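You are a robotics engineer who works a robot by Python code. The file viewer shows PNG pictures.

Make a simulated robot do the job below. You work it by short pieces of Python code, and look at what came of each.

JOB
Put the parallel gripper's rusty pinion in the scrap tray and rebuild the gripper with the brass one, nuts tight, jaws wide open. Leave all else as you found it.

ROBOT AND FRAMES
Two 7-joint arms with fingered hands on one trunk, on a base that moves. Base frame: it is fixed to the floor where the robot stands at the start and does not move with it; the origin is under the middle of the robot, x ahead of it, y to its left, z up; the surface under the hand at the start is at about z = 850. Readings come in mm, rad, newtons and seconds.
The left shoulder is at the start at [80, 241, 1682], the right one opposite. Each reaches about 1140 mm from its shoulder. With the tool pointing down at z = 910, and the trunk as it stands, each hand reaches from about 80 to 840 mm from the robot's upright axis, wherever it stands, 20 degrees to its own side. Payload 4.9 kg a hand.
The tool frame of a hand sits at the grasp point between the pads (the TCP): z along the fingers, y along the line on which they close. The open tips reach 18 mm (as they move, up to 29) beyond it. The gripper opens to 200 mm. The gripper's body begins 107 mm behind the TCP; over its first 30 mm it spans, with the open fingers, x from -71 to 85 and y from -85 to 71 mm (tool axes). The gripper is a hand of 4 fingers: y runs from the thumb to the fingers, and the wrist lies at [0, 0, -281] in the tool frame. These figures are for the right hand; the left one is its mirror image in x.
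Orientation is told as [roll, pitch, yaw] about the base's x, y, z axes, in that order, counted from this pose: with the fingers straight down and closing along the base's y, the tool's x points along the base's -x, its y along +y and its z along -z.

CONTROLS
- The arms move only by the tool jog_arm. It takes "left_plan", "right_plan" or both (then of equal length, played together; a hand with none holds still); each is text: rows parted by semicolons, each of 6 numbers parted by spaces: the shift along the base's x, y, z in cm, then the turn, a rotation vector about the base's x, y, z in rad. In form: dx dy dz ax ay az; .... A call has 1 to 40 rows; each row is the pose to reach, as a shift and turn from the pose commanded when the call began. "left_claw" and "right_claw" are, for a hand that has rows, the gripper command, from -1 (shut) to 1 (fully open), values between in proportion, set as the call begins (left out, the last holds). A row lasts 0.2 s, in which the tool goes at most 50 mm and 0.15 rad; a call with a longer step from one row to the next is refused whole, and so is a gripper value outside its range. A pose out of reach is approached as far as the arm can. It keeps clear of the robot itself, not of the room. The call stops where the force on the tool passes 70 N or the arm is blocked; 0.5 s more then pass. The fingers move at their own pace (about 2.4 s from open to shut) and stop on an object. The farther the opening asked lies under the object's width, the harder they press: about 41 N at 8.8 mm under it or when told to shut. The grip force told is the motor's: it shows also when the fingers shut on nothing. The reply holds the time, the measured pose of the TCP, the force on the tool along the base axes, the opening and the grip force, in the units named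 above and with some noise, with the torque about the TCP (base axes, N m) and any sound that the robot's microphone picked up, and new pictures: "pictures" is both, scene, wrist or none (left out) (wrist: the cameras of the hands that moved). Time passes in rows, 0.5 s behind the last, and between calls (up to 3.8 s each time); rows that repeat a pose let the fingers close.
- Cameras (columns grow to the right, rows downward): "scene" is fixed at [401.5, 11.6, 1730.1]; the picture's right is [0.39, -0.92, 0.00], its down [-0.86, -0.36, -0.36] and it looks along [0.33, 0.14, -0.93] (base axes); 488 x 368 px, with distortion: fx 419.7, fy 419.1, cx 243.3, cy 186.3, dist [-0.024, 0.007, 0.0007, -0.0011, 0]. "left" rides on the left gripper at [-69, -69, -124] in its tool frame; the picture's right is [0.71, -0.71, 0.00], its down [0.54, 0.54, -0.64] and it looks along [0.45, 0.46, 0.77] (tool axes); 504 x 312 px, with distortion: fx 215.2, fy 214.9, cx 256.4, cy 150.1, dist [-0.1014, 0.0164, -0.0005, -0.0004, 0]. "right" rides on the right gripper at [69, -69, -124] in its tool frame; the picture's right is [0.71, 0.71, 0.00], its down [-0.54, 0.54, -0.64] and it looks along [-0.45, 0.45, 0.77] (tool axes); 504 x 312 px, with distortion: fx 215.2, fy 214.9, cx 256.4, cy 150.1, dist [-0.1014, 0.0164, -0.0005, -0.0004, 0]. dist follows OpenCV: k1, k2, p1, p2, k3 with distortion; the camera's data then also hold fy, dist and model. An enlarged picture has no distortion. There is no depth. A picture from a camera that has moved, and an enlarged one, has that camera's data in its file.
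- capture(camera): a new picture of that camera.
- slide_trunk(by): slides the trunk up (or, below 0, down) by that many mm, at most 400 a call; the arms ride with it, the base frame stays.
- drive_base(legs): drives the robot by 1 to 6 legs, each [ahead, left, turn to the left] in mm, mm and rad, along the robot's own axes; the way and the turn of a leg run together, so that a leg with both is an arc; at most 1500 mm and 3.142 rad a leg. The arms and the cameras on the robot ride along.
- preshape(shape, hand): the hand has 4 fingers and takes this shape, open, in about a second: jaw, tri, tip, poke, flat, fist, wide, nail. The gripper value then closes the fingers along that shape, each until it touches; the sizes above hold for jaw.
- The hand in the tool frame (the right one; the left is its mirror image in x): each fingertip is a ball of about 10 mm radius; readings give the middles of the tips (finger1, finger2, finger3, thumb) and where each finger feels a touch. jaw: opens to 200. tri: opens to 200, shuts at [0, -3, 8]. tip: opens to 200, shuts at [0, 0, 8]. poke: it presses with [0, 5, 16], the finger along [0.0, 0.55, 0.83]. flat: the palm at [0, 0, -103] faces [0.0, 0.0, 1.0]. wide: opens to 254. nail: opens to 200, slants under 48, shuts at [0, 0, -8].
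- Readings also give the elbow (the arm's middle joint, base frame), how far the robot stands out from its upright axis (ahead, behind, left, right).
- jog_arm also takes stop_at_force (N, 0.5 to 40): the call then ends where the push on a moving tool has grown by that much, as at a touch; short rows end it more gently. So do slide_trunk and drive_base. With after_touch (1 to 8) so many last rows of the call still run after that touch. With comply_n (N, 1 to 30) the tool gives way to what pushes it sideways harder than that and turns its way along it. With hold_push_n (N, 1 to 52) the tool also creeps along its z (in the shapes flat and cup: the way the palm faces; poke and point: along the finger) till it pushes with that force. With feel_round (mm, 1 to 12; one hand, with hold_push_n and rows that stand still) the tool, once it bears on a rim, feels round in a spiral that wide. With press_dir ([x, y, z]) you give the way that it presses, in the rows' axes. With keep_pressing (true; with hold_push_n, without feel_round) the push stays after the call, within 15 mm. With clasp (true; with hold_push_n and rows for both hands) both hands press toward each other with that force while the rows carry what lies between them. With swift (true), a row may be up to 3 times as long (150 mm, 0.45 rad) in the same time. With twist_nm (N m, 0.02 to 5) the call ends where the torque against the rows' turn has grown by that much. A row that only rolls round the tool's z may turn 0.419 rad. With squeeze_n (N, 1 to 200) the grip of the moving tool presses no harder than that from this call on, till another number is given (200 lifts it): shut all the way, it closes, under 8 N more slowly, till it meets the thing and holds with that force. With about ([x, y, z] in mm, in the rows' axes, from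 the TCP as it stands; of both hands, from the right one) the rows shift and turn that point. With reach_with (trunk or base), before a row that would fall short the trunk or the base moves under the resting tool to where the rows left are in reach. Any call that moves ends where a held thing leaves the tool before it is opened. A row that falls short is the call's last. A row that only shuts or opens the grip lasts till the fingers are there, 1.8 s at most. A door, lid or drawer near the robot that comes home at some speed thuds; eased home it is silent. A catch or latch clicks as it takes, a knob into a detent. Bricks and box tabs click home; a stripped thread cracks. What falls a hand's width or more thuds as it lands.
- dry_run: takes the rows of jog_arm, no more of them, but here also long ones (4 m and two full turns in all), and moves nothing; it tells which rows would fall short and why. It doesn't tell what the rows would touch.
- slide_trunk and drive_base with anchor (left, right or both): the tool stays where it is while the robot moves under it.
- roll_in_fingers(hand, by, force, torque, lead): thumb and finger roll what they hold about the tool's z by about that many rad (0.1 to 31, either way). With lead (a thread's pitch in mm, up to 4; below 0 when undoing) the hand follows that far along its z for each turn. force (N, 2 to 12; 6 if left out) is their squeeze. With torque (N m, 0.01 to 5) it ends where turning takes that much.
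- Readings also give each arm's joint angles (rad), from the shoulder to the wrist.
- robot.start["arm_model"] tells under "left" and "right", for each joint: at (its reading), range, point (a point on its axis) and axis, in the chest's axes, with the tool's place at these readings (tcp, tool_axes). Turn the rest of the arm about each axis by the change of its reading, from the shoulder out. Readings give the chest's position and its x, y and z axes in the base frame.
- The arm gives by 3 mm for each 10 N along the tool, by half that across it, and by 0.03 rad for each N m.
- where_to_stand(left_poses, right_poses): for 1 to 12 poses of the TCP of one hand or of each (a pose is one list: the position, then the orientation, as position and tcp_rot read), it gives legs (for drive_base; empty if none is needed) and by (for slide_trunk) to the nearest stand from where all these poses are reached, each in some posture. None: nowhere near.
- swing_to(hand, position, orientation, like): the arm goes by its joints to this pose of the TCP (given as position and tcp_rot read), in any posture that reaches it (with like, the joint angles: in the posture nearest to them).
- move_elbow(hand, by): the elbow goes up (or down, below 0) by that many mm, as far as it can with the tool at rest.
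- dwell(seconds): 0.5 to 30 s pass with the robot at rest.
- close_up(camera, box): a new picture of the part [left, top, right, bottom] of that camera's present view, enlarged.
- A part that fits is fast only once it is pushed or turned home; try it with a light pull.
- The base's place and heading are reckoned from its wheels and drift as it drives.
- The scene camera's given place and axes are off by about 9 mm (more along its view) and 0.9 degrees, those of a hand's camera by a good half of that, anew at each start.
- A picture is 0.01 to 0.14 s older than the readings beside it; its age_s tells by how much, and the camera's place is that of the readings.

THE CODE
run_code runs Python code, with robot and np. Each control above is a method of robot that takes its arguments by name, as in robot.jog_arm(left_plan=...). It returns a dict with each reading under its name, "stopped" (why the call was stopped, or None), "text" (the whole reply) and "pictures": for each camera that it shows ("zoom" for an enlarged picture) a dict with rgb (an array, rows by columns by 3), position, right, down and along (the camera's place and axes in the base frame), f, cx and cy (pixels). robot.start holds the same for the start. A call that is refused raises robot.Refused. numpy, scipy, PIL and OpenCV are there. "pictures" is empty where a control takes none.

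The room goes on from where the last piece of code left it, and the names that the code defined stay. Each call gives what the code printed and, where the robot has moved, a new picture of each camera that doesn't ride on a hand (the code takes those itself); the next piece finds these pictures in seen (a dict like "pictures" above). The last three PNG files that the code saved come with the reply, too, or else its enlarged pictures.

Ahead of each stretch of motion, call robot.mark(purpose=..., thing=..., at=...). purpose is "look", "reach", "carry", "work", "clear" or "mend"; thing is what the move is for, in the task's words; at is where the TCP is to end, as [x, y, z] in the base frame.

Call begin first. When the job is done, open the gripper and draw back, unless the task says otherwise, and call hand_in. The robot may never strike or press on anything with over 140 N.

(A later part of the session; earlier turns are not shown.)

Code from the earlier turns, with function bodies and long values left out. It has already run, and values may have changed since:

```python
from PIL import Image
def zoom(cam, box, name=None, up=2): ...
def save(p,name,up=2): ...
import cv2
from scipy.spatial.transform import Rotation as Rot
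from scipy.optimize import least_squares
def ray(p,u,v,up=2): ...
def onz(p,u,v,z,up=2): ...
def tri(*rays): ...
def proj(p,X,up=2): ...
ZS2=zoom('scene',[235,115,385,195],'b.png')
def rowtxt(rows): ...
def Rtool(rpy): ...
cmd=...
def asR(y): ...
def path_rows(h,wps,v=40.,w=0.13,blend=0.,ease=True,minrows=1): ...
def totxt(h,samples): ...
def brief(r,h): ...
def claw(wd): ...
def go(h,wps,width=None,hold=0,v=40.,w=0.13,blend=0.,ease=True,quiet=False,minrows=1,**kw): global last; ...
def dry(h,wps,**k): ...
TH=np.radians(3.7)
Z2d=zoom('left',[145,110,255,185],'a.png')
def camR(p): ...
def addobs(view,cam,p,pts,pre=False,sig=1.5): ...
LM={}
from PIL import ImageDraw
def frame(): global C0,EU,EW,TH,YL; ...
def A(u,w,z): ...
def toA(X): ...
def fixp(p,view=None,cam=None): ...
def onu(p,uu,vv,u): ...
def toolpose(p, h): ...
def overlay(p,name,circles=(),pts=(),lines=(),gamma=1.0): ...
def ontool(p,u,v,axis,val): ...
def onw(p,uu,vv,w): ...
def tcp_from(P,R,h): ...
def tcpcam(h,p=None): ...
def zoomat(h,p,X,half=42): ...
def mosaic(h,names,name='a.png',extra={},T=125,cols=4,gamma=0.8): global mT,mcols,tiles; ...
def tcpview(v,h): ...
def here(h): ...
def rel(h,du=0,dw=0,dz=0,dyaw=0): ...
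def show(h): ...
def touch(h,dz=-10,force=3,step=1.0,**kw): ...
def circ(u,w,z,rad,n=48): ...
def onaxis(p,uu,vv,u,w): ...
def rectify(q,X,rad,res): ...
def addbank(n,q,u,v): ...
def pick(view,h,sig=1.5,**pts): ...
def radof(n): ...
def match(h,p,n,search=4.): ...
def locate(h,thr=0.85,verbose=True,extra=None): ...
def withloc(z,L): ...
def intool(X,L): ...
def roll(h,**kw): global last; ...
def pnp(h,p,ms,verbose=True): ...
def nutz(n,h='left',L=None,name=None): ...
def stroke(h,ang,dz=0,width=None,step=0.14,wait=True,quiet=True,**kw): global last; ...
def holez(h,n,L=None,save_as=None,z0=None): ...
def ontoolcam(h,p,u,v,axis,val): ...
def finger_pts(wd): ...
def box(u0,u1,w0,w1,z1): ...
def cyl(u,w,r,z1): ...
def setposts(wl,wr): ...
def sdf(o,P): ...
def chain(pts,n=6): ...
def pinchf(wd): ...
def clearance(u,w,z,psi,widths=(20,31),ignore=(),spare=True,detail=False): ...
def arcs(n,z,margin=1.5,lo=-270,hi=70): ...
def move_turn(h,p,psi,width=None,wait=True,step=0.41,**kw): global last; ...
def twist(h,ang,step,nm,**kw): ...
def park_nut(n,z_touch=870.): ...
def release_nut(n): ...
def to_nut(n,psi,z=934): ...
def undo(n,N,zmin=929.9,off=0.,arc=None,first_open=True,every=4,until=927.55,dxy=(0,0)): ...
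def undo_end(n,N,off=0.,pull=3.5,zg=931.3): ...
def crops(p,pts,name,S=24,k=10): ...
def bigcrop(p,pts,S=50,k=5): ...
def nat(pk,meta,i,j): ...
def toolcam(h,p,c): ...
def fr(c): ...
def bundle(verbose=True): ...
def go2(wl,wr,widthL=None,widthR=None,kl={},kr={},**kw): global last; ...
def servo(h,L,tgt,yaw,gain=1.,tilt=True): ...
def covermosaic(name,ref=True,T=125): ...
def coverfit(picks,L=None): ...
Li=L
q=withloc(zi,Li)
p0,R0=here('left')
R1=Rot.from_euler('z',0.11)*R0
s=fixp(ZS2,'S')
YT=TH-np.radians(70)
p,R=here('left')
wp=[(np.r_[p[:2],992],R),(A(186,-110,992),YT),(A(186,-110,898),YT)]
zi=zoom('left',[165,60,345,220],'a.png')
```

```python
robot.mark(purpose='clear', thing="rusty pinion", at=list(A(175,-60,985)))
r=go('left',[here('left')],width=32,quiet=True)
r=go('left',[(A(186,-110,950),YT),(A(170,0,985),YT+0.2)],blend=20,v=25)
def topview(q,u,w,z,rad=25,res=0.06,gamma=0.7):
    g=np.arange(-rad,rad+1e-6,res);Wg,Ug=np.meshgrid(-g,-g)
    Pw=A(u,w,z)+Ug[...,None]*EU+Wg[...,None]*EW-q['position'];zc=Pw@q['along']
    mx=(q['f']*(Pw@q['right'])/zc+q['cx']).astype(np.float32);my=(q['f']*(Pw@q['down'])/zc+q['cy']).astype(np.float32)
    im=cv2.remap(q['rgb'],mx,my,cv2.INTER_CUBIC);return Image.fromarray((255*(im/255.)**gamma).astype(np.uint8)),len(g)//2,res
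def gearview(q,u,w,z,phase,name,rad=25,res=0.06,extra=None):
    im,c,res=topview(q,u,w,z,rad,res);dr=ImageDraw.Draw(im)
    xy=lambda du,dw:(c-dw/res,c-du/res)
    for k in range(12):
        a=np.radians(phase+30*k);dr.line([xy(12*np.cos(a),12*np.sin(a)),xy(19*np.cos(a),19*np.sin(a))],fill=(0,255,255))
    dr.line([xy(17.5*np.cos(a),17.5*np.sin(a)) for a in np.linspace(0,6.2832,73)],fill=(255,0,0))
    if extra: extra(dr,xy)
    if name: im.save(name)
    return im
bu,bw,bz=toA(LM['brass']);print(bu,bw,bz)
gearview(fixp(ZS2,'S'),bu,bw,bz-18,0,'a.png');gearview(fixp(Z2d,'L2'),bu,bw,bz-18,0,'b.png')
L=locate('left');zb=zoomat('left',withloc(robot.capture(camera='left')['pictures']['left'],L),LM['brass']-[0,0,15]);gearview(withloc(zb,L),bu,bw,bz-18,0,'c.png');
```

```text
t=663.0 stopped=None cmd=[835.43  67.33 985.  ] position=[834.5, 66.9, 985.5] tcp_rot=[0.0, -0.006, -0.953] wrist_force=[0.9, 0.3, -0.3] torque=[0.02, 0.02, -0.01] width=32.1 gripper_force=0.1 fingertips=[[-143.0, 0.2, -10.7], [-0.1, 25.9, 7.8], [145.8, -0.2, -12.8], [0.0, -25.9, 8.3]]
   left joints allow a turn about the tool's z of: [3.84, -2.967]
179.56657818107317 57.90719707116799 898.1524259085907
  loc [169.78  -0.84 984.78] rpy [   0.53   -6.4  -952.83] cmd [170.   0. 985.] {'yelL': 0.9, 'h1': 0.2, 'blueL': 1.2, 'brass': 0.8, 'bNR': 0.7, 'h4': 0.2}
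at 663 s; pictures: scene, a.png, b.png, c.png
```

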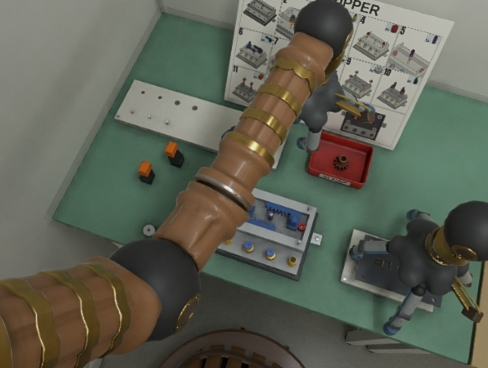

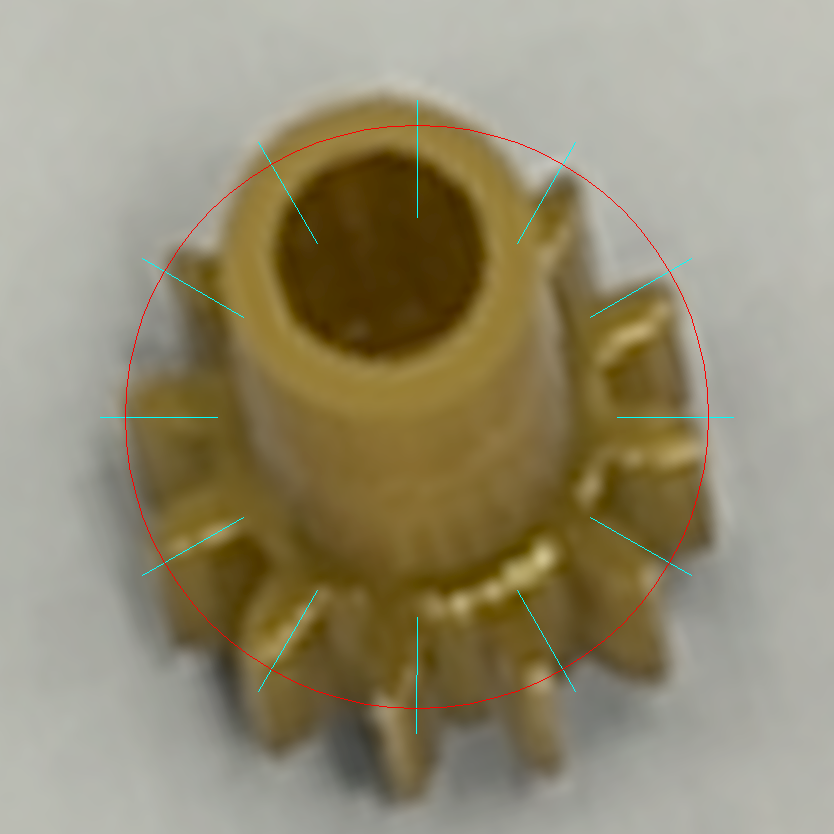

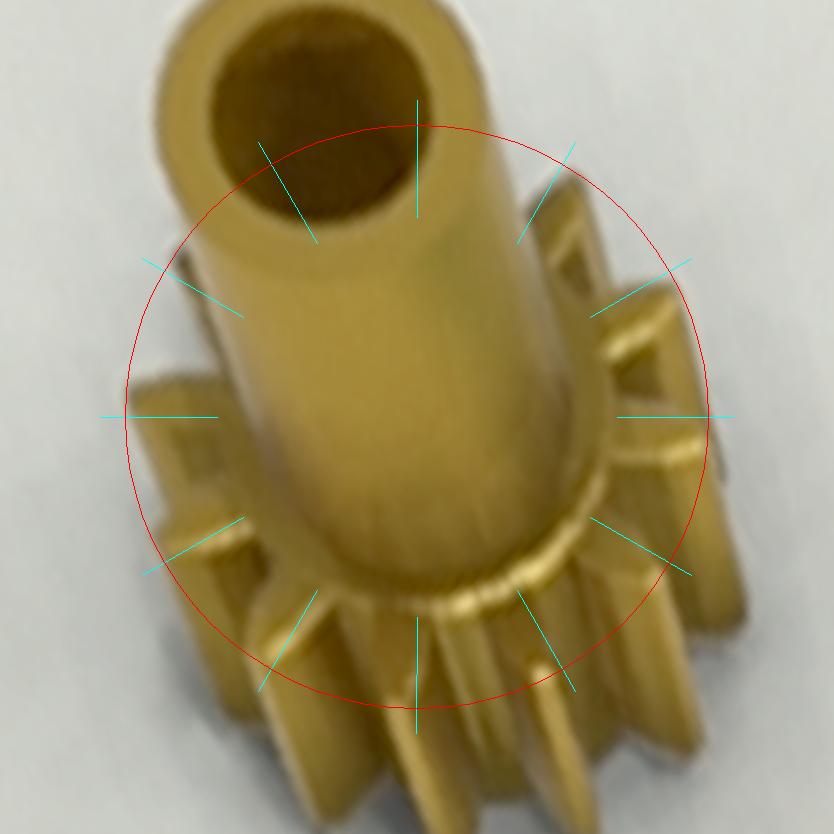

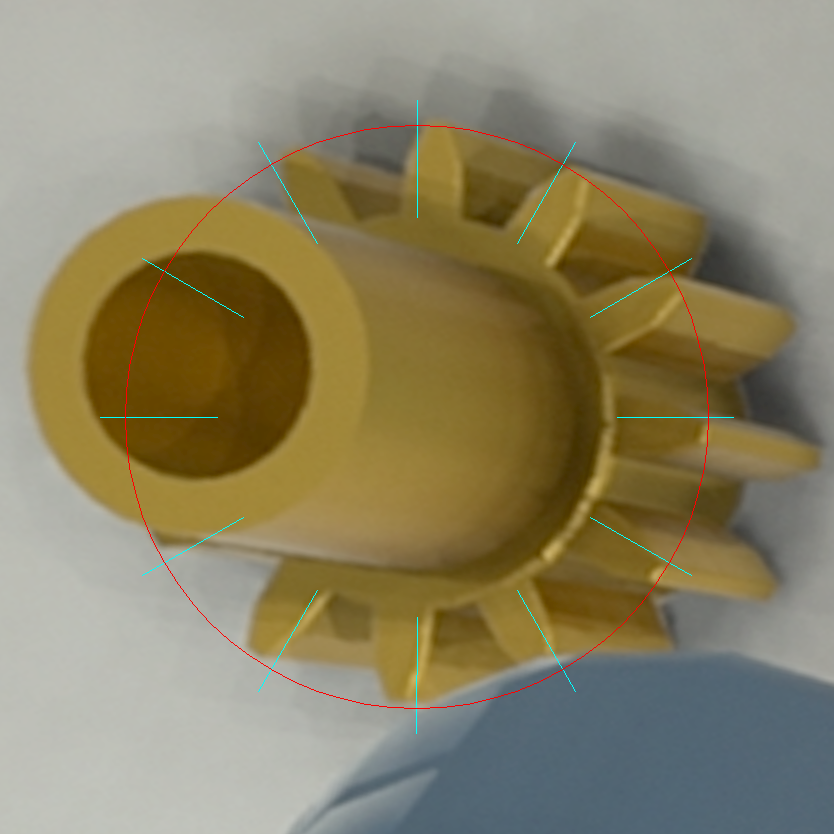

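```python
robot.mark(purpose='reach', thing="brass pinion", at=list(A(bu,bw,902)))
r=robot.preshape(shape='jaw',hand='left');last=r;brief(r,'left')
YB=TH-np.radians(45)
r=go('left',[(A(bu,bw,965),YB),(A(bu,bw,921),YB)],width=36,blend=15,v=8,hold=1)
L=locate('left')
p=robot.capture(camera='left')['pictures']['left'];save(p,'a.png')
zb=zoom('left',[214,90,298,160]);gearview(withloc(zb,L),bu,bw,bz-18,-3.7,'b.png');overlay(withloc(zb,L),'c.png',lines=[circ(bu,bw,bz,9.6),circ(bu,bw,bz,6.3)])
```

```text
t=663.9 stopped=None cmd=[835.43  67.33 985.  ] position=[834.6, 66.5, 985.5] tcp_rot=[-0.001, -0.004, -0.954] wrist_force=[-0.2, 0.4, 0.0] torque=[-0.01, -0.03, 0.01] width=191.0 gripper_force=0.0 fingertips=[[-109.5, 0.2, 8.2], [0.0, 107.6, 8.9], [111.2, -0.1, 7.6], [-0.3, -109.0, 9.5]]
t=667.6 stopped=None cmd=[841.19 125.74 921.  ] position=[840.4, 123.9, 920.2] tcp_rot=[0.0, 0.001, -0.725] wrist_force=[0.1, -0.1, -0.3] torque=[-0.03, 0.0, 0.02] width=35.7 gripper_force=0.0 fingertips=[[-20.8, -0.3, 5.8], [0.7, 21.3, 5.4], [22.2, 0.3, 6.1], [0.0, -24.9, 6.7]]
   left joints allow a turn about the tool's z of: [4.014, -2.269]
  loc [179.7   56.36 920.83] rpy [  -1.14    1.05 -722.98] cmd [179.57  57.91 921.  ] {'bNR': 0.5, 'h4': 0.8}
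at 668 s; pictures: scene, a.png, b.png, c.png
```

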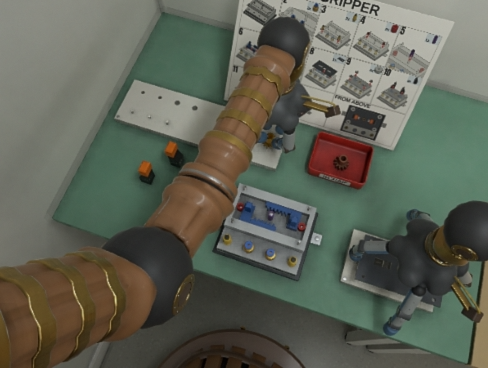

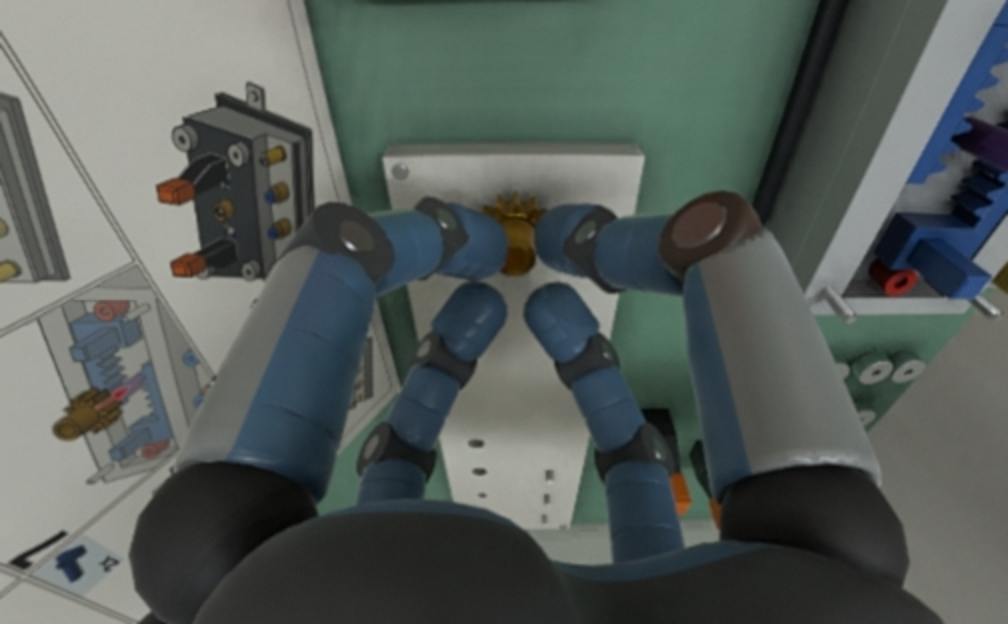

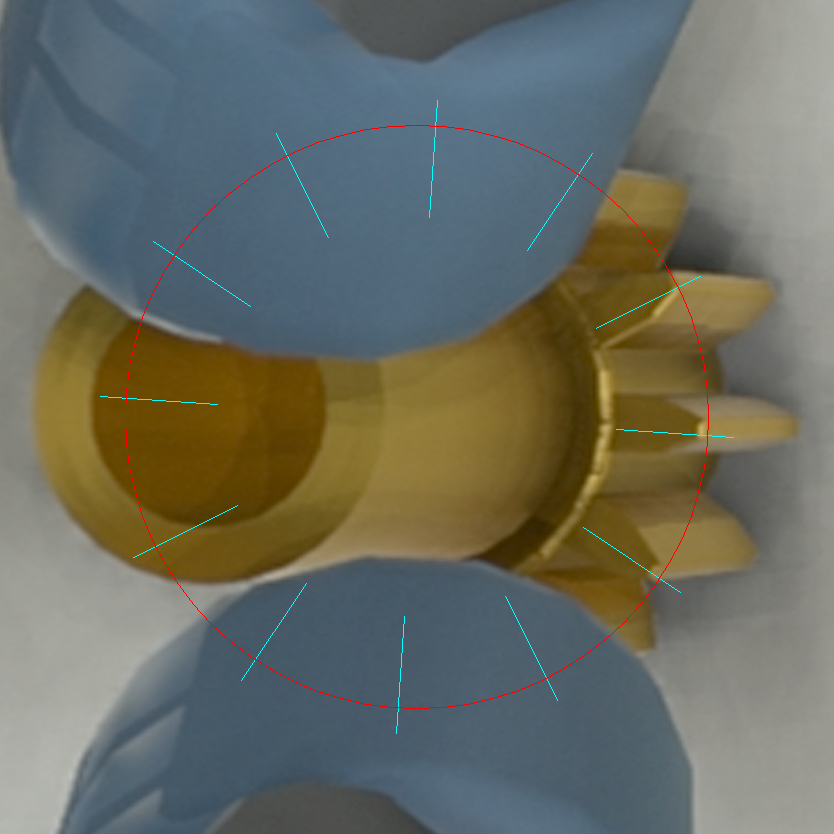

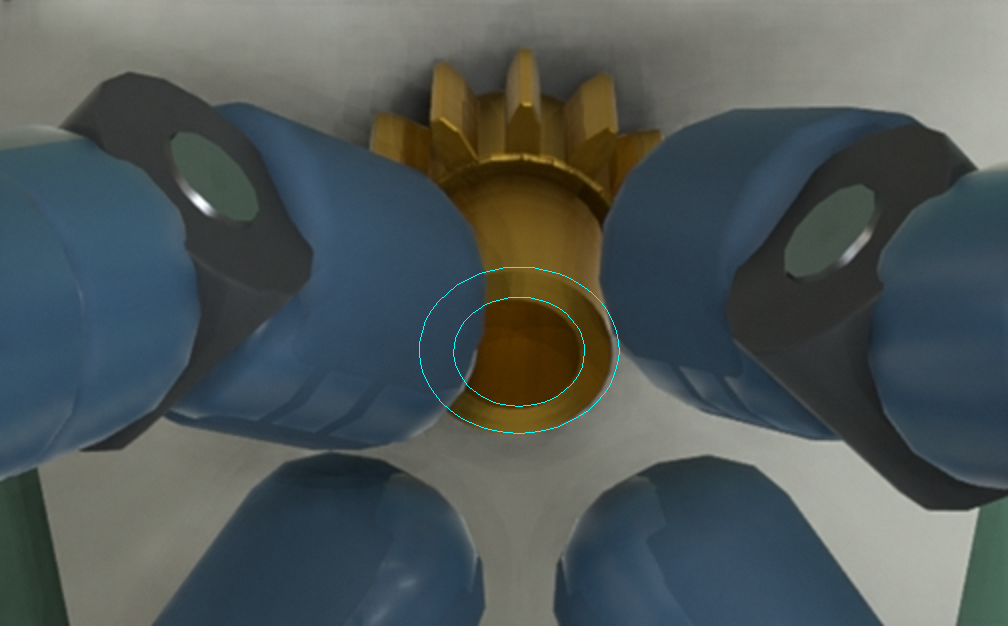

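```python
r=go('left',[(cmd['left']['p']+(A(bu+0.2,bw,918)-L['T']),cmd['left']['R'])],width=46,hold=2)
L=locate('left')
zb=zoom('left',[214,90,298,160]);overlay(withloc(zb,L),'c.png',lines=[circ(bu,bw,bz,9.6),circ(bu,bw,bz,6.3)])
```

```text
t=668.2 stopped=None cmd=[841.16 127.29 918.17] position=[841.4, 126.0, 918.1] tcp_rot=[-0.002, 0.001, -0.725] wrist_force=[0.1, 0.8, 0.0] torque=[0.0, 0.0, 0.01] width=46.2 gripper_force=0.0 fingertips=[[-32.0, -0.3, 7.9], [1.0, 32.0, 8.2], [31.8, 0.1, 7.8], [0.3, -32.8, 8.2]]
   left_mean force: [-0.34, -0.24, 0.2]
   left joints allow a turn about the tool's z of: [4.014, -2.269]
  loc [179.68  58.34 917.52] rpy [  -0.03    2.45 -723.32] cmd [179.64  59.45 918.17] {'brass': 1.7, 'bNR': 0.9, 'h4': 0.8}
at 668 s; pictures: scene, c.png
```

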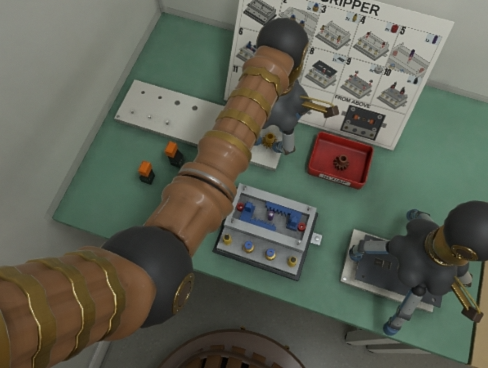

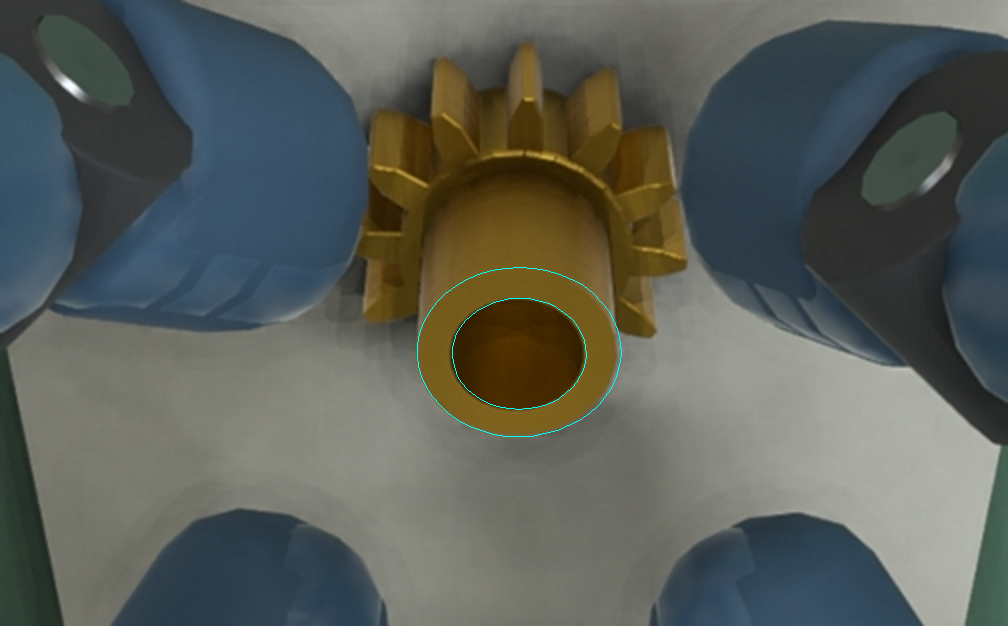

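```python
r=go('left',[(cmd['left']['p']+(A(bu,bw,901.8)-L['T'])*[0.6,0.6,1],cmd['left']['R'])],v=7,width=36,hold=1)
L=locate('left');Lb0=L
zb0=zoom('left',[214,100,298,170],'a.png')
r=go('left',[here('left')],width=0,squeeze_n=14,hold=1)
L=locate('left');Lb1=L
zb1=zoom('left',[214,100,298,170]);overlay(withloc(zb1,L),'b.png',lines=[circ(bu,bw,bz,9.6),circ(bu,bw,bz,6.3)])
gearview(withloc(zb1,L),bu,bw,bz-18,-3.7,'c.png');
```

```text
t=669.5 stopped=None cmd=[841.11 127.02 902.45] position=[841.4, 126.1, 901.7] tcp_rot=[-0.002, 0.004, -0.723] wrist_force=[-0.9, -0.4, -0.3] torque=[0.03, -0.01, 0.01] width=35.4 gripper_force=0.1 fingertips=[[-27.0, -0.9, 8.8], [0.6, 27.4, 8.3], [27.3, 0.3, 7.8], [-0.5, -28.4, 7.4]]
   left joints allow a turn about the tool's z of: [4.014, -2.269]
  loc [179.89  58.56 901.39] rpy [   1.1     2.86 -723.17] cmd [179.57  59.19 902.45] {'brass': 1.1, 'bNR': 0.6, 'h4': 0.4}
t=671.0 stopped=None cmd=[841.11 127.02 902.45] position=[841.3, 126.0, 901.3] tcp_rot=[-0.002, 0.001, -0.724] wrist_force=[-0.7, -0.5, 0.4] torque=[-0.03, 0.02, 0.04] width=11.8 gripper_force=13.7 fingertips=[[-16.4, -0.5, 7.9], [0.1, 16.5, 8.3], [15.4, -0.7, 8.2], [0.1, -14.3, 8.5]]
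   left_mean force: [-0.27, 0.03, 0.29]
   left_touch: [[-9.1, 1.2, 8.1], [0.2, 11.6, 7.9], [10.0, 1.8, 7.3], [0.1, -6.9, 7.6]]
   left joints allow a turn about the tool's z of: [4.014, -2.269]
  loc [180.05  58.34 901.28] rpy [   0.25    3.13 -722.92] cmd [179.57  59.19 902.45] {'bNR': 0.1, 'h4': 0.2}
at 671 s; pictures: scene, a.png, b.png, c.png
```

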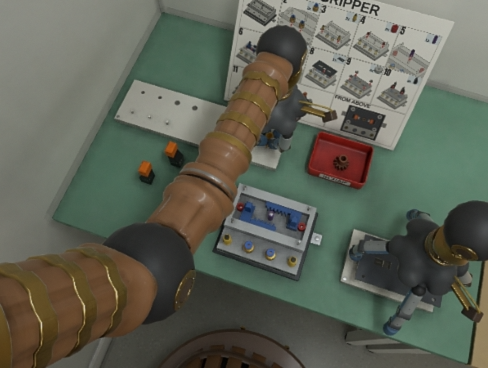

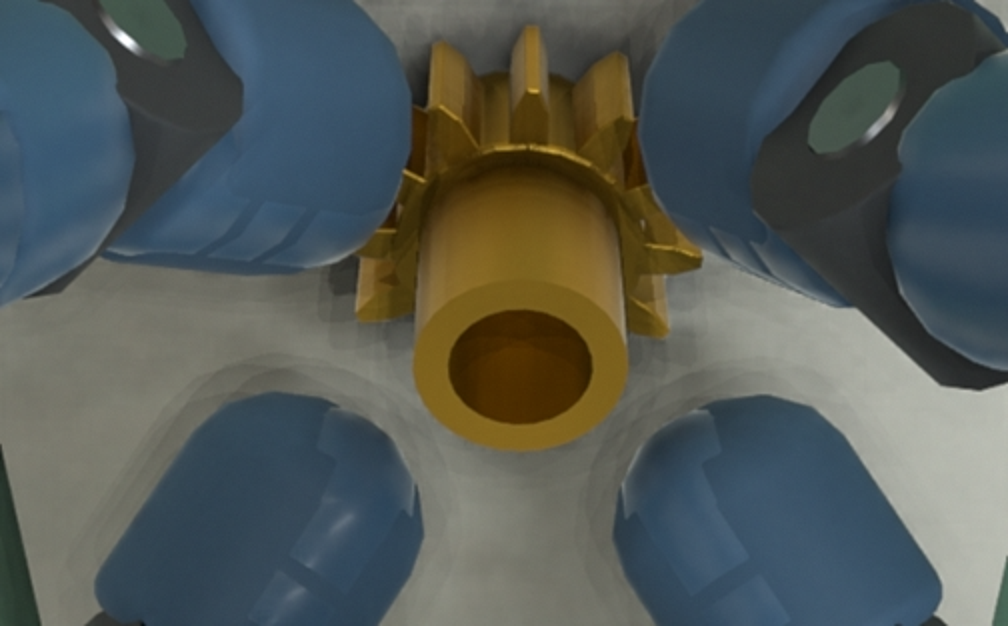

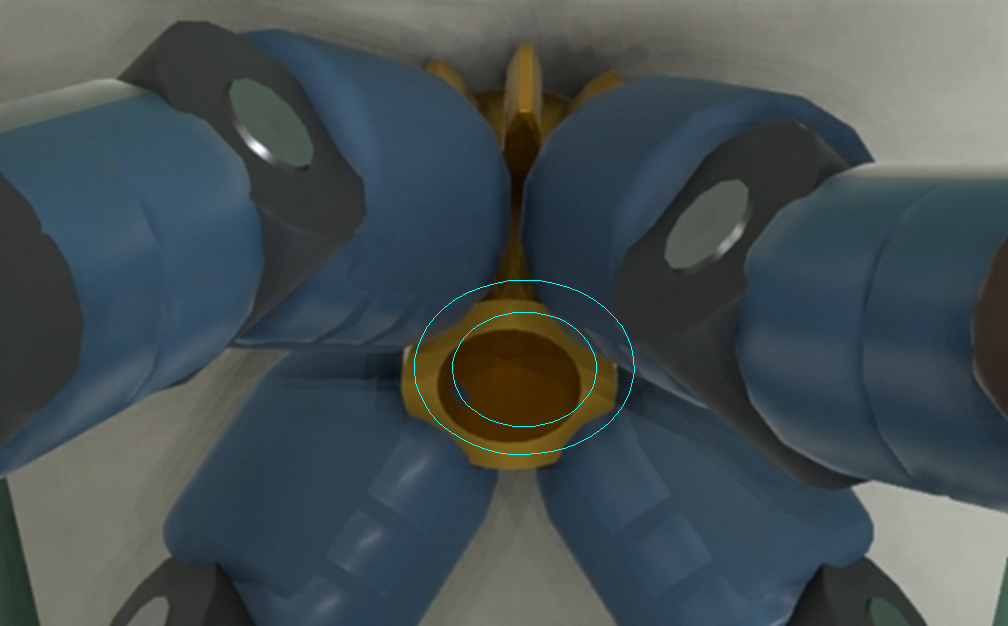

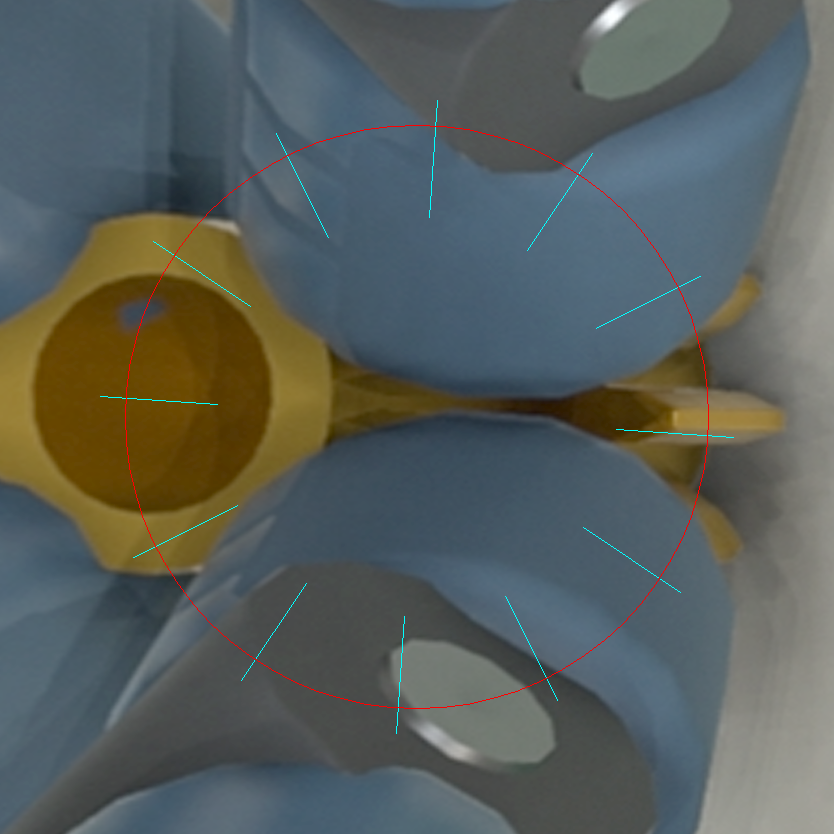

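```python
robot.mark(purpose='carry', thing="brass pinion", at=list(A(0,0,925)))
p,R=here('left')
r=go('left',[(np.r_[p[:2],985],R),(A(-0.5,-1.0,985),R),(A(-0.5,-1.0,962),R)],blend=20,v=25,squeeze_n=11,hold=1)
L=locate('left')
p=mosaic('left',['nutFL','nutNL','nutFR','nutNR','blueL','blueR','yelL','yelR','bNR','h4','h1','tabR'],name='c.png');save(p,'a.png')
zb2=zoom('left',[214,70,298,170],'b.png')
```

```text
t=674.3 stopped=None cmd=[665.36  55.2  962.  ] position=[666.5, 54.1, 962.3] tcp_rot=[-0.001, 0.004, -0.722] wrist_force=[0.9, 0.5, -1.2] torque=[-0.01, -0.02, 0.01] width=12.5 gripper_force=11.1 fingertips=[[-16.4, -0.5, 7.9], [0.1, 16.5, 8.3], [15.4, -0.4, 6.3], [0.1, -14.3, 8.5]]
   left_touch: [[-9.4, 1.5, 7.7], [-0.1, 11.8, 8.4], [9.0, 1.4, 6.8], [-0.3, -7.0, 8.9]]
   left joints allow a turn about the tool's z of: [4.189, -1.745]
  loc [  0.31  -1.91 962.29] rpy [  -0.24    3.12 -724.  ] cmd [ -0.5  -1.  962. ] {'blueR': 0.5, 'h1': 0.4, 'bNR': 0.1, 'yelR': 0.4}
at 674 s; pictures: scene, c.png, a.png, b.png
```

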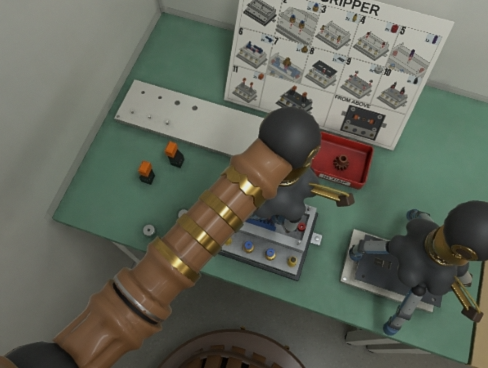

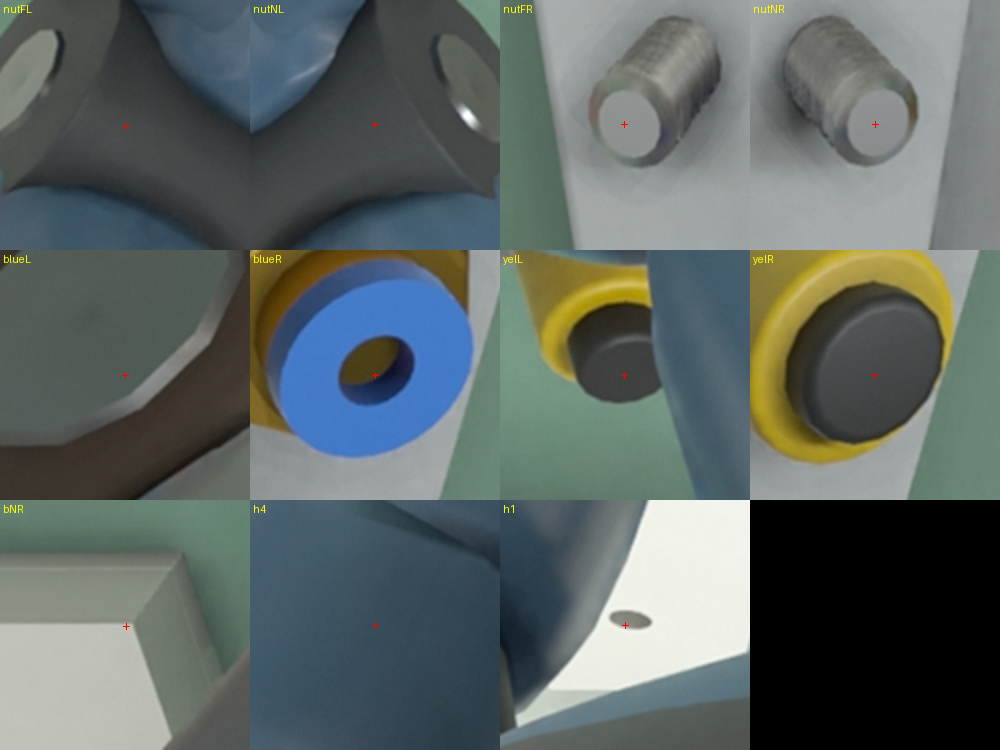

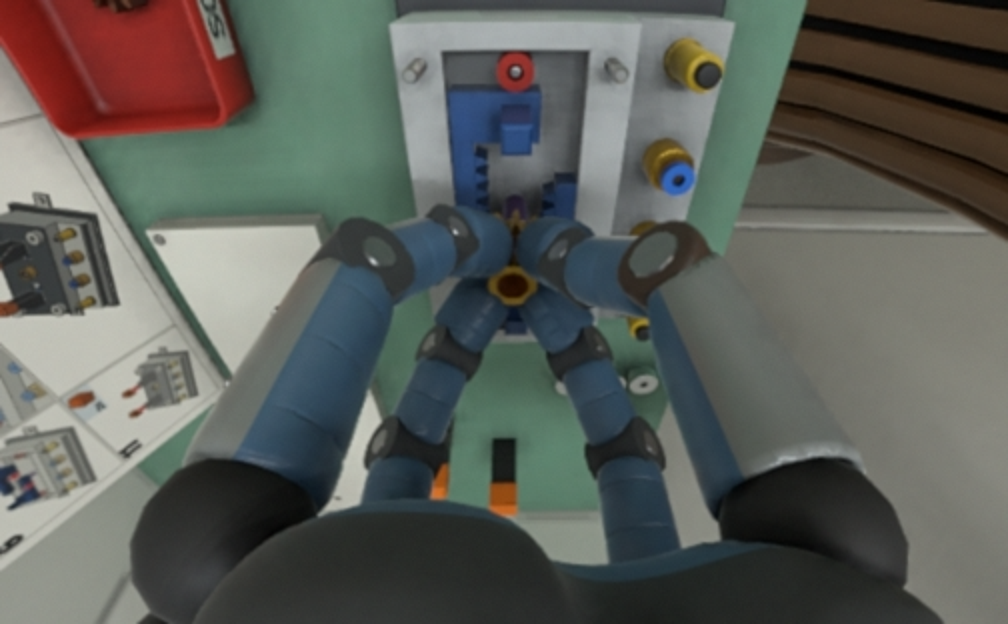

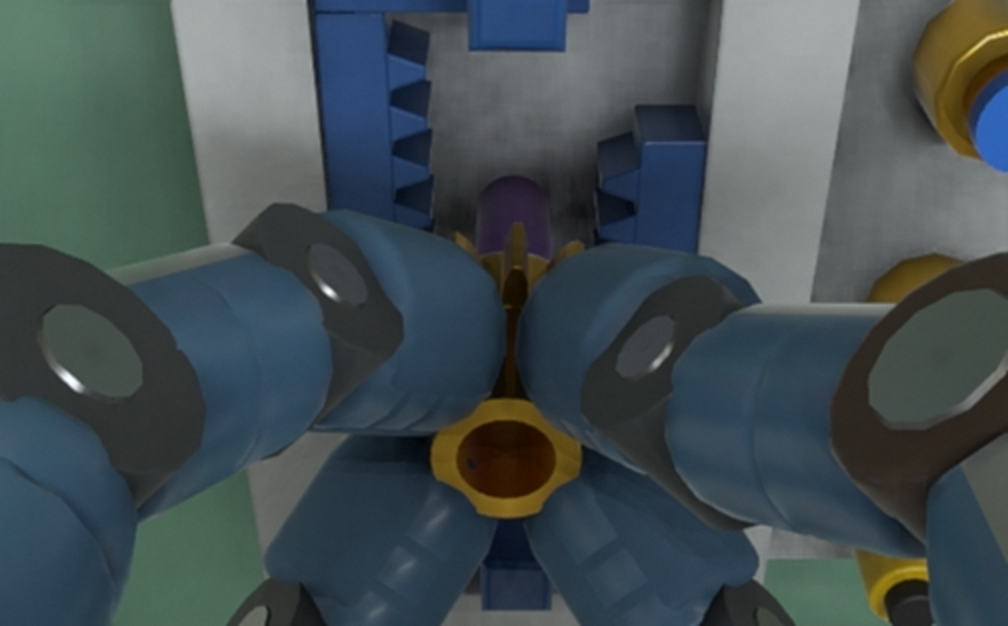

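```python
L=locate('left',extra=dict(nutFR=(630,123),nutNR=(878,123),blueR=(376,370),yelR=(873,369),bNR=(134,624),h1=(630,619)))
q=withloc(zb2,L)
print('far teeth tips',[toA(onz(q,*v,904))[:2] for v in ((424,71),(427,120),(430,169),(432,217))])
print('near teeth tips',[toA(onz(q,*v,904))[:2] for v in ((600,186),(598,233))],'bar end',toA(onz(q,640,142,904)))
print('bush base',[toA(onz(q,*v,890))[:2] for v in ((513,175),(476,207),(549,207))])
q0=withloc(zb0,Lb0);c0=toA(onz(q0,520,366,bz));print('bore',c0)
def onplane(q,u,v,c,ang):
    o,d=ray(q,u,v);n=-np.sin(ang)*EU+np.cos(ang)*EW;X=o+d*((c-o)@n)/(d@n);return X
for nm,uv,ang in (('top tip',(533,92),-93.7),('bot tip',(533,26),-93.7),('botL',(437,41),-63.7),('botR',(622,53),-123.7),('topL',(442,108),-63.7),('topR',(627,122),-123.7)):
    zz=880.1 if 'top' in nm else 865.7;X=toA(onz(q0,*uv,zz))-[c0[0],c0[1],0];print(nm,'r',np.hypot(*X[:2]),'ang',np.degrees(np.arctan2(X[1],X[0])))
zb3=zoom('left',[214,101,298,153],'a.png')
```

```text
loc [  0.4   -1.85 962.31] rpy [  -0.35    3.34 -723.49] cmd [ -0.5  -1.  962. ] {'blueR': 0.1, 'h1': 0.5, 'bNR': 0.6, 'yelR': 1.8, 'nutFR': 0.3, 'nutNR': 0.8}
far teeth tips [array([ 13.19, -28.87]), array([ 13.07, -21.41]), array([ 12.95, -13.58]), array([12.97, -5.51])]
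near teeth tips [array([-13.06, -10.66]), array([-13.08,  -2.62])] bar end [-18.78 -17.82 904.  ]
bush base [array([ 0.25, -5.72]), array([6.44, 0.03]), array([-5.76,  0.08])]
bore [179.78  57.7  898.15]
top tip r 16.866963226551476 ang -94.14416653894338
bot tip r 15.866716540876494 ang -94.91106579134265
botL r 16.257476654349816 ang -61.298240504858796
botR r 16.295896890638343 ang -127.47654263444387
topL r 16.728801565385083 ang -65.59626504207017
topR r 16.824431402500917 ang -125.14781714585975
at 674 s; pictures: a.png
```

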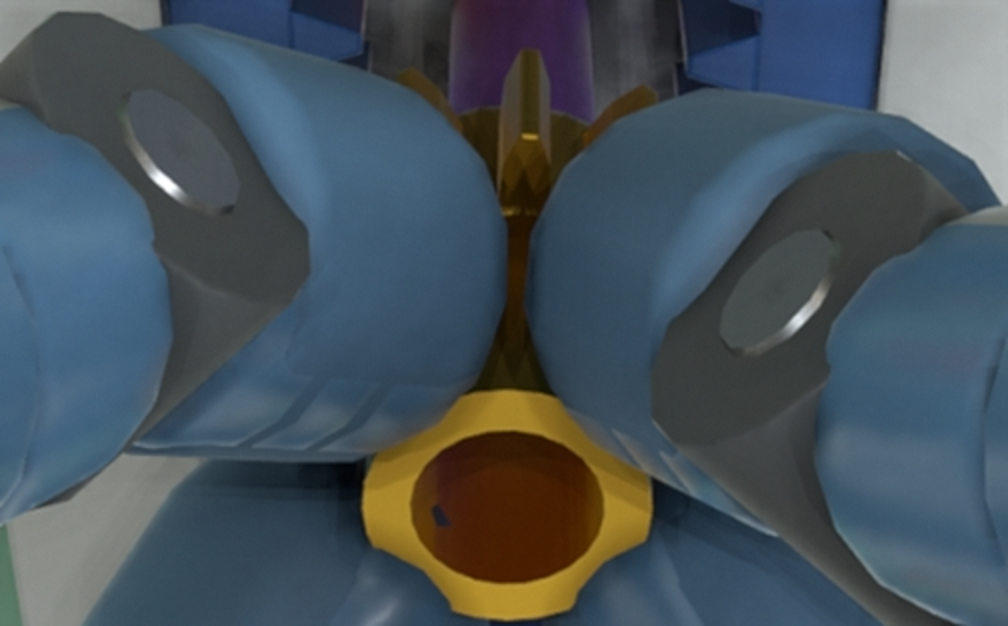

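```python
def oncyl(q,u,v,c,rad):
    o,d=ray(q,u,v);o=toA(o)-[c[0],c[1],0];d=np.array([d@EU,d@EW,d[2]])
    a=d[:2]@d[:2];b=2*o[:2]@d[:2];cc=o[:2]@o[:2]-rad**2;t=(-b-np.sqrt(b*b-4*a*cc))/(2*a);return o+t*d-[0,0,bz]
PM={k:oncyl(q0,*uv,c0,16.87) for k,uv in dict(tt=(533,92),bt=(533,26),bl=(438,41),br=(621,53)).items()}
print(PM, 'bore r',[np.hypot(*(toA(onz(q0,*v,bz))-c0)[:2]) for v in ((449,366),(592,366),(520,309),(520,423))])
ph0=-94.3+90   # phase of the model as measured on the board
def pinionfit(q,pts,bore,rb=6.27,x0=(0,0,958)):
    B=np.array([EU,EW,[0,0,1]]).T
    def W(x,P): return A(*x[:3])+(B@Rot.from_rotvec(x[3:]/1000).apply(P).T).T
    def f(x):
        e=[proj(q,W(x,PM[k]))-uv for k,uv in pts.items()]
        n=B@Rot.from_rotvec(x[3:]/1000).apply([0,0,1.]);c=A(*x[:3]);eb=[]
        for uv in bore:
            o,d=ray(q,*uv);X=o+d*((c-o)@n)/(d@n);eb.append((np.linalg.norm(X-c)-rb)*14)
        return np.r_[np.ravel(e)/1.5,np.array(eb)/1.0,(x[2]-x0[2])/0.6,x[3:5]/30]
    s=least_squares(f,np.r_[x0,0,0,0]);x=s.x
    bot=toA(W(x,np.array([0,0,-32.5])));print('top',x[:3],'bottom',bot,'tilt mrad',x[3:5],'phase',ph0+np.degrees(x[5]/1000),'res',s.fun)
    return x,bot
q=withloc(zb3,L)
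x,bot=pinionfit(q,dict(tt=(530,137),bt=(531,50),bl=(409,68),br=(647,85)),[(412,507),(603,507),(507,431),(507,582)],x0=(0,0,L['T'][2]-(Lb1['T'][2]-bz)))
```

```text
{'tt': array([ -1.22, -16.83, -18.05]), 'bt': array([ -1.34, -16.82, -30.51]), 'bl': array([  7.65, -15.04, -30.98]), 'br': array([ -9.72, -13.79, -30.85])} bore r [np.float64(6.197731383386906), np.float64(6.284565251455012), np.float64(6.111853169627374), np.float64(6.414159555353552)]
top [  1.41  -0.82 959.61] bottom [  0.97  -1.12 927.12] tilt mrad [-9.34 13.3 ] phase -4.497235244185738 res [-0.47  2.27  0.74 -0.54 -2.63 -0.14  2.    0.55 -0.32 -0.56 -0.17  1.06  0.71 -0.31  0.44]
at 674 s; pictures: none, as the robot has not moved
```

```python
inhand=(L['RT'].as_matrix().T@(A(*bot)-L['T']), L['RT'].as_matrix().T@(A(*x[:3])-L['T']), ph0+np.degrees(x[5]/1000)-np.degrees(L['RT'].as_euler('xyz')[2]))
def pin_now(L):
    b=toA(L['T']+L['RT'].apply(inhand[0]));t=toA(L['T']+L['RT'].apply(inhand[1]));print('  pinion bottom',b,'top',t,'phase',inhand[2]+np.degrees(L['RT'].as_euler('xyz')[2]));return b,t
p,R=here('left')
r=go('left',[(p+(0.2-bot[0])*EU+(0.1-bot[1])*EW*0.9+[0,0,-5],Rot.from_euler('z',np.radians(-1.0))*R)],v=2,hold=1)
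L=locate('left');b,t=pin_now(L)
zb3=zoom('left',[214,101,298,153],'a.png')
```

```text
t=675.6 stopped=None cmd=[664.52  56.25 957.  ] position=[664.0, 54.9, 956.5] tcp_rot=[-0.005, -0.003, -0.732] wrist_force=[0.4, 0.7, -0.9] torque=[-0.01, 0.03, -0.01] width=12.5 gripper_force=10.7 fingertips=[[-16.4, -0.5, 7.9], [0.2, 18.0, 8.2], [15.4, -0.4, 6.3], [0.1, -14.3, 8.5]]
   left_touch: [[-8.7, 1.7, 7.2], [-0.6, 10.5, 8.2], [10.7, 1.7, 7.8], [-0.1, -6.5, 7.8]]
   left joints allow a turn about the tool's z of: [4.189, -1.745]
  loc [ -0.82  -0.85 957.03] rpy [  -4.89   -2.99 -732.78] cmd [ -1.27   0.1  957.  ] {'blueR': 0.2, 'h1': 0.4, 'nutFR': 0.8, 'bNR': 0.7, 'nutNR': 1.0, 'yelR': 1.5}
  pinion bottom [ -0.2   -0.39 921.83] top [  0.2    0.16 954.32] phase -5.029606399691431
at 676 s; pictures: scene, a.png
```

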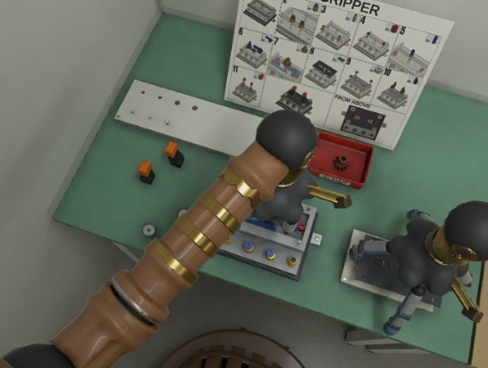

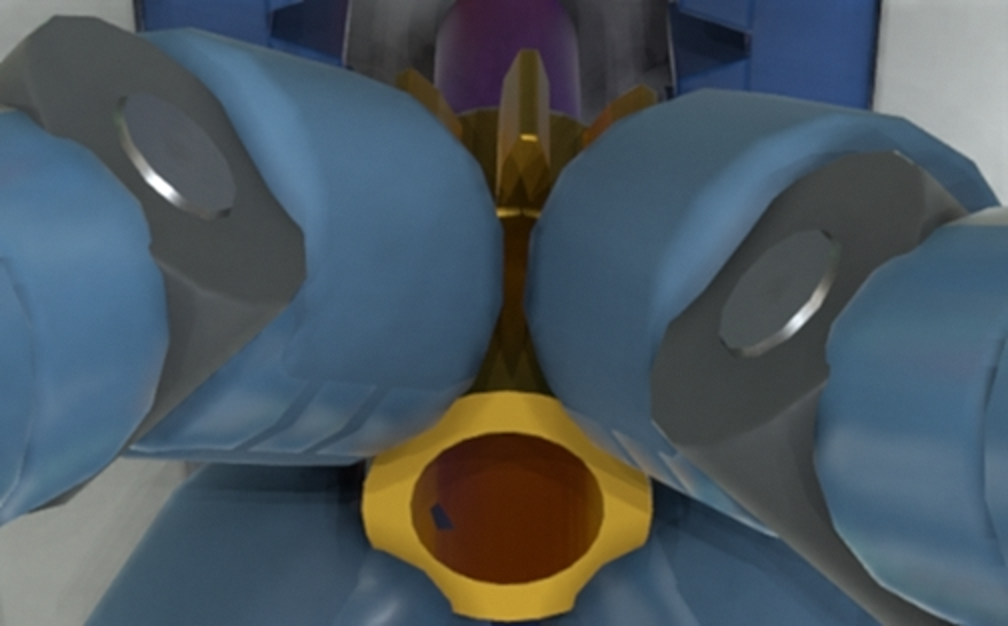

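```python
robot.mark(purpose='work', thing="brass pinion", at=list(A(0,0,925)))
r=go('left',[rel('left',du=0.35,dw=0.45,dz=-0.5),rel('left',du=0.35,dw=0.45,dz=-10)],v=1.0,ease=False,stop_at_force=3)
L=locate('left');b,t=pin_now(L)
zb3=zoom('left',[214,101,298,153],'a.png')
```

```text
t=677.3 stopped=stopped in row 6 (left hand): the force on the tool changed by as much as was asked; the commanded pose now lies on the row's line, as far along as the tool got cmd=[664.84  56.72 947.  ] position=[665.2, 54.5, 954.5] tcp_rot=[-0.005, -0.003, -0.732] wrist_force=[0.4, 0.1, -1.2] torque=[-0.04, -0.01, -0.01] width=12.5 gripper_force=10.8 fingertips=[[-16.4, -0.5, 7.9], [0.2, 18.0, 8.2], [15.4, -0.4, 6.3], [0.1, -14.3, 8.5]]
   left_touch: [[-9.3, 2.6, 8.2], [-0.4, 11.1, 7.7], [10.2, 1.9, 6.6], [0.4, -7.2, 8.7]]
   left joints allow a turn about the tool's z of: [4.189, -1.745]
   stopped in row 6 (left hand): the force on the tool changed by as much as was asked; the commanded pose now lies on the row's line, as far along as the tool got
  loc [ -0.36  -0.3  954.86] rpy [  -4.26   -3.45 -732.79] cmd [ -0.92   0.55 947.  ] {'blueR': 0.2, 'h1': 0.8, 'nutFR': 0.6, 'bNR': 0.6, 'nutNR': 1.2, 'yelR': 1.7}
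  pinion bottom [  0.29   0.16 919.66] top [  0.66   0.7  952.16] phase -5.029685311310075
at 677 s; pictures: scene, a.png
```

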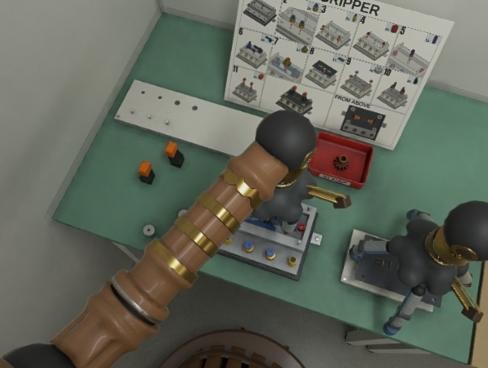

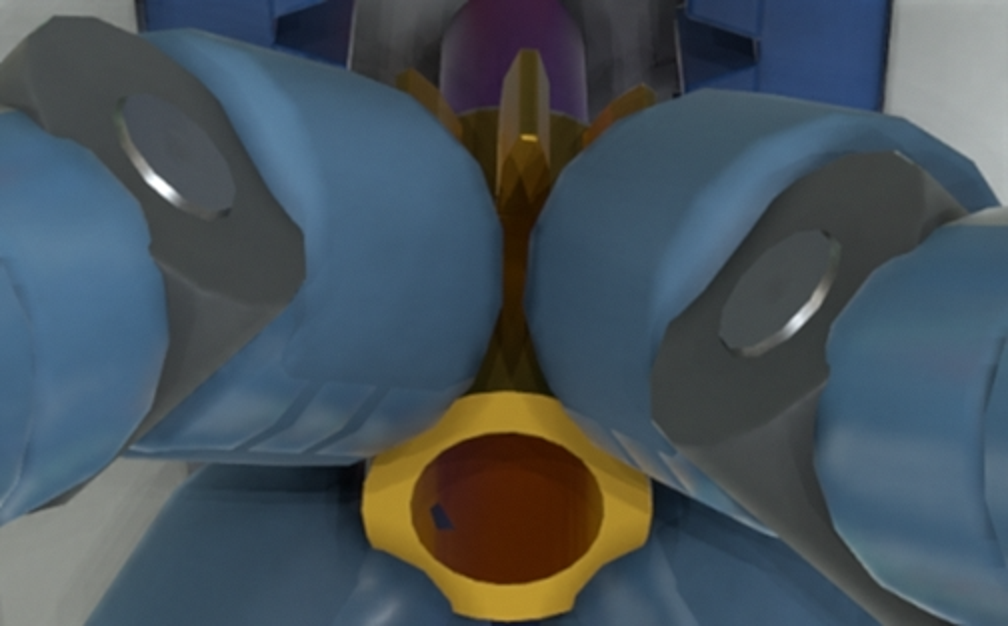

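```python
cmd['left']['p'][2]=955.0
r=go('left',[here('left')],hold=3,hold_push_n=5,feel_round=2)
L=locate('left');b,t=pin_now(L)
zb3=zoom('left',[214,101,298,153],'a.png')
zb4=zoom('left',[186,60,326,180],'b.png')
```

```text
t=697.6 stopped=None cmd=[664.84  56.72 955.  ] position=[665.6, 55.0, 925.3] tcp_rot=[-0.005, -0.004, -0.731] wrist_force=[-0.9, -0.2, -1.5] torque=[-0.03, 0.03, -0.02] width=12.4 gripper_force=10.8 fingertips=[[-17.1, 0.3, 8.1], [-1.3, 16.9, 7.9], [15.8, 0.0, 7.6], [-0.2, -15.1, 7.8]]
   left_mean force: [-0.2, -0.38, 1.51]
   left_touch: [[-9.9, 0.7, 8.1], [-0.2, 10.3, 7.9], [9.1, 2.1, 8.3], [1.2, -8.7, 8.4]]
   left joints allow a turn about the tool's z of: [4.189, -1.745]
   the left tool went since the first touch: [0.8, 0.0, 0.5]
  loc [  0.3   -0.68 925.51] rpy [  -5.64   -3.89 -732.92] cmd [ -0.92   0.55 955.  ] {'hub': 0.9, 'blueR': 0.3, 'nutFR': 0.1, 'bNR': 0.5, 'nutNR': 0.9, 'yelR': 1.1}
  pinion bottom [  0.93  -0.27 890.31] top [  1.32   0.32 922.8 ] phase -5.037567905646007
at 698 s; pictures: scene, a.png, b.png
```

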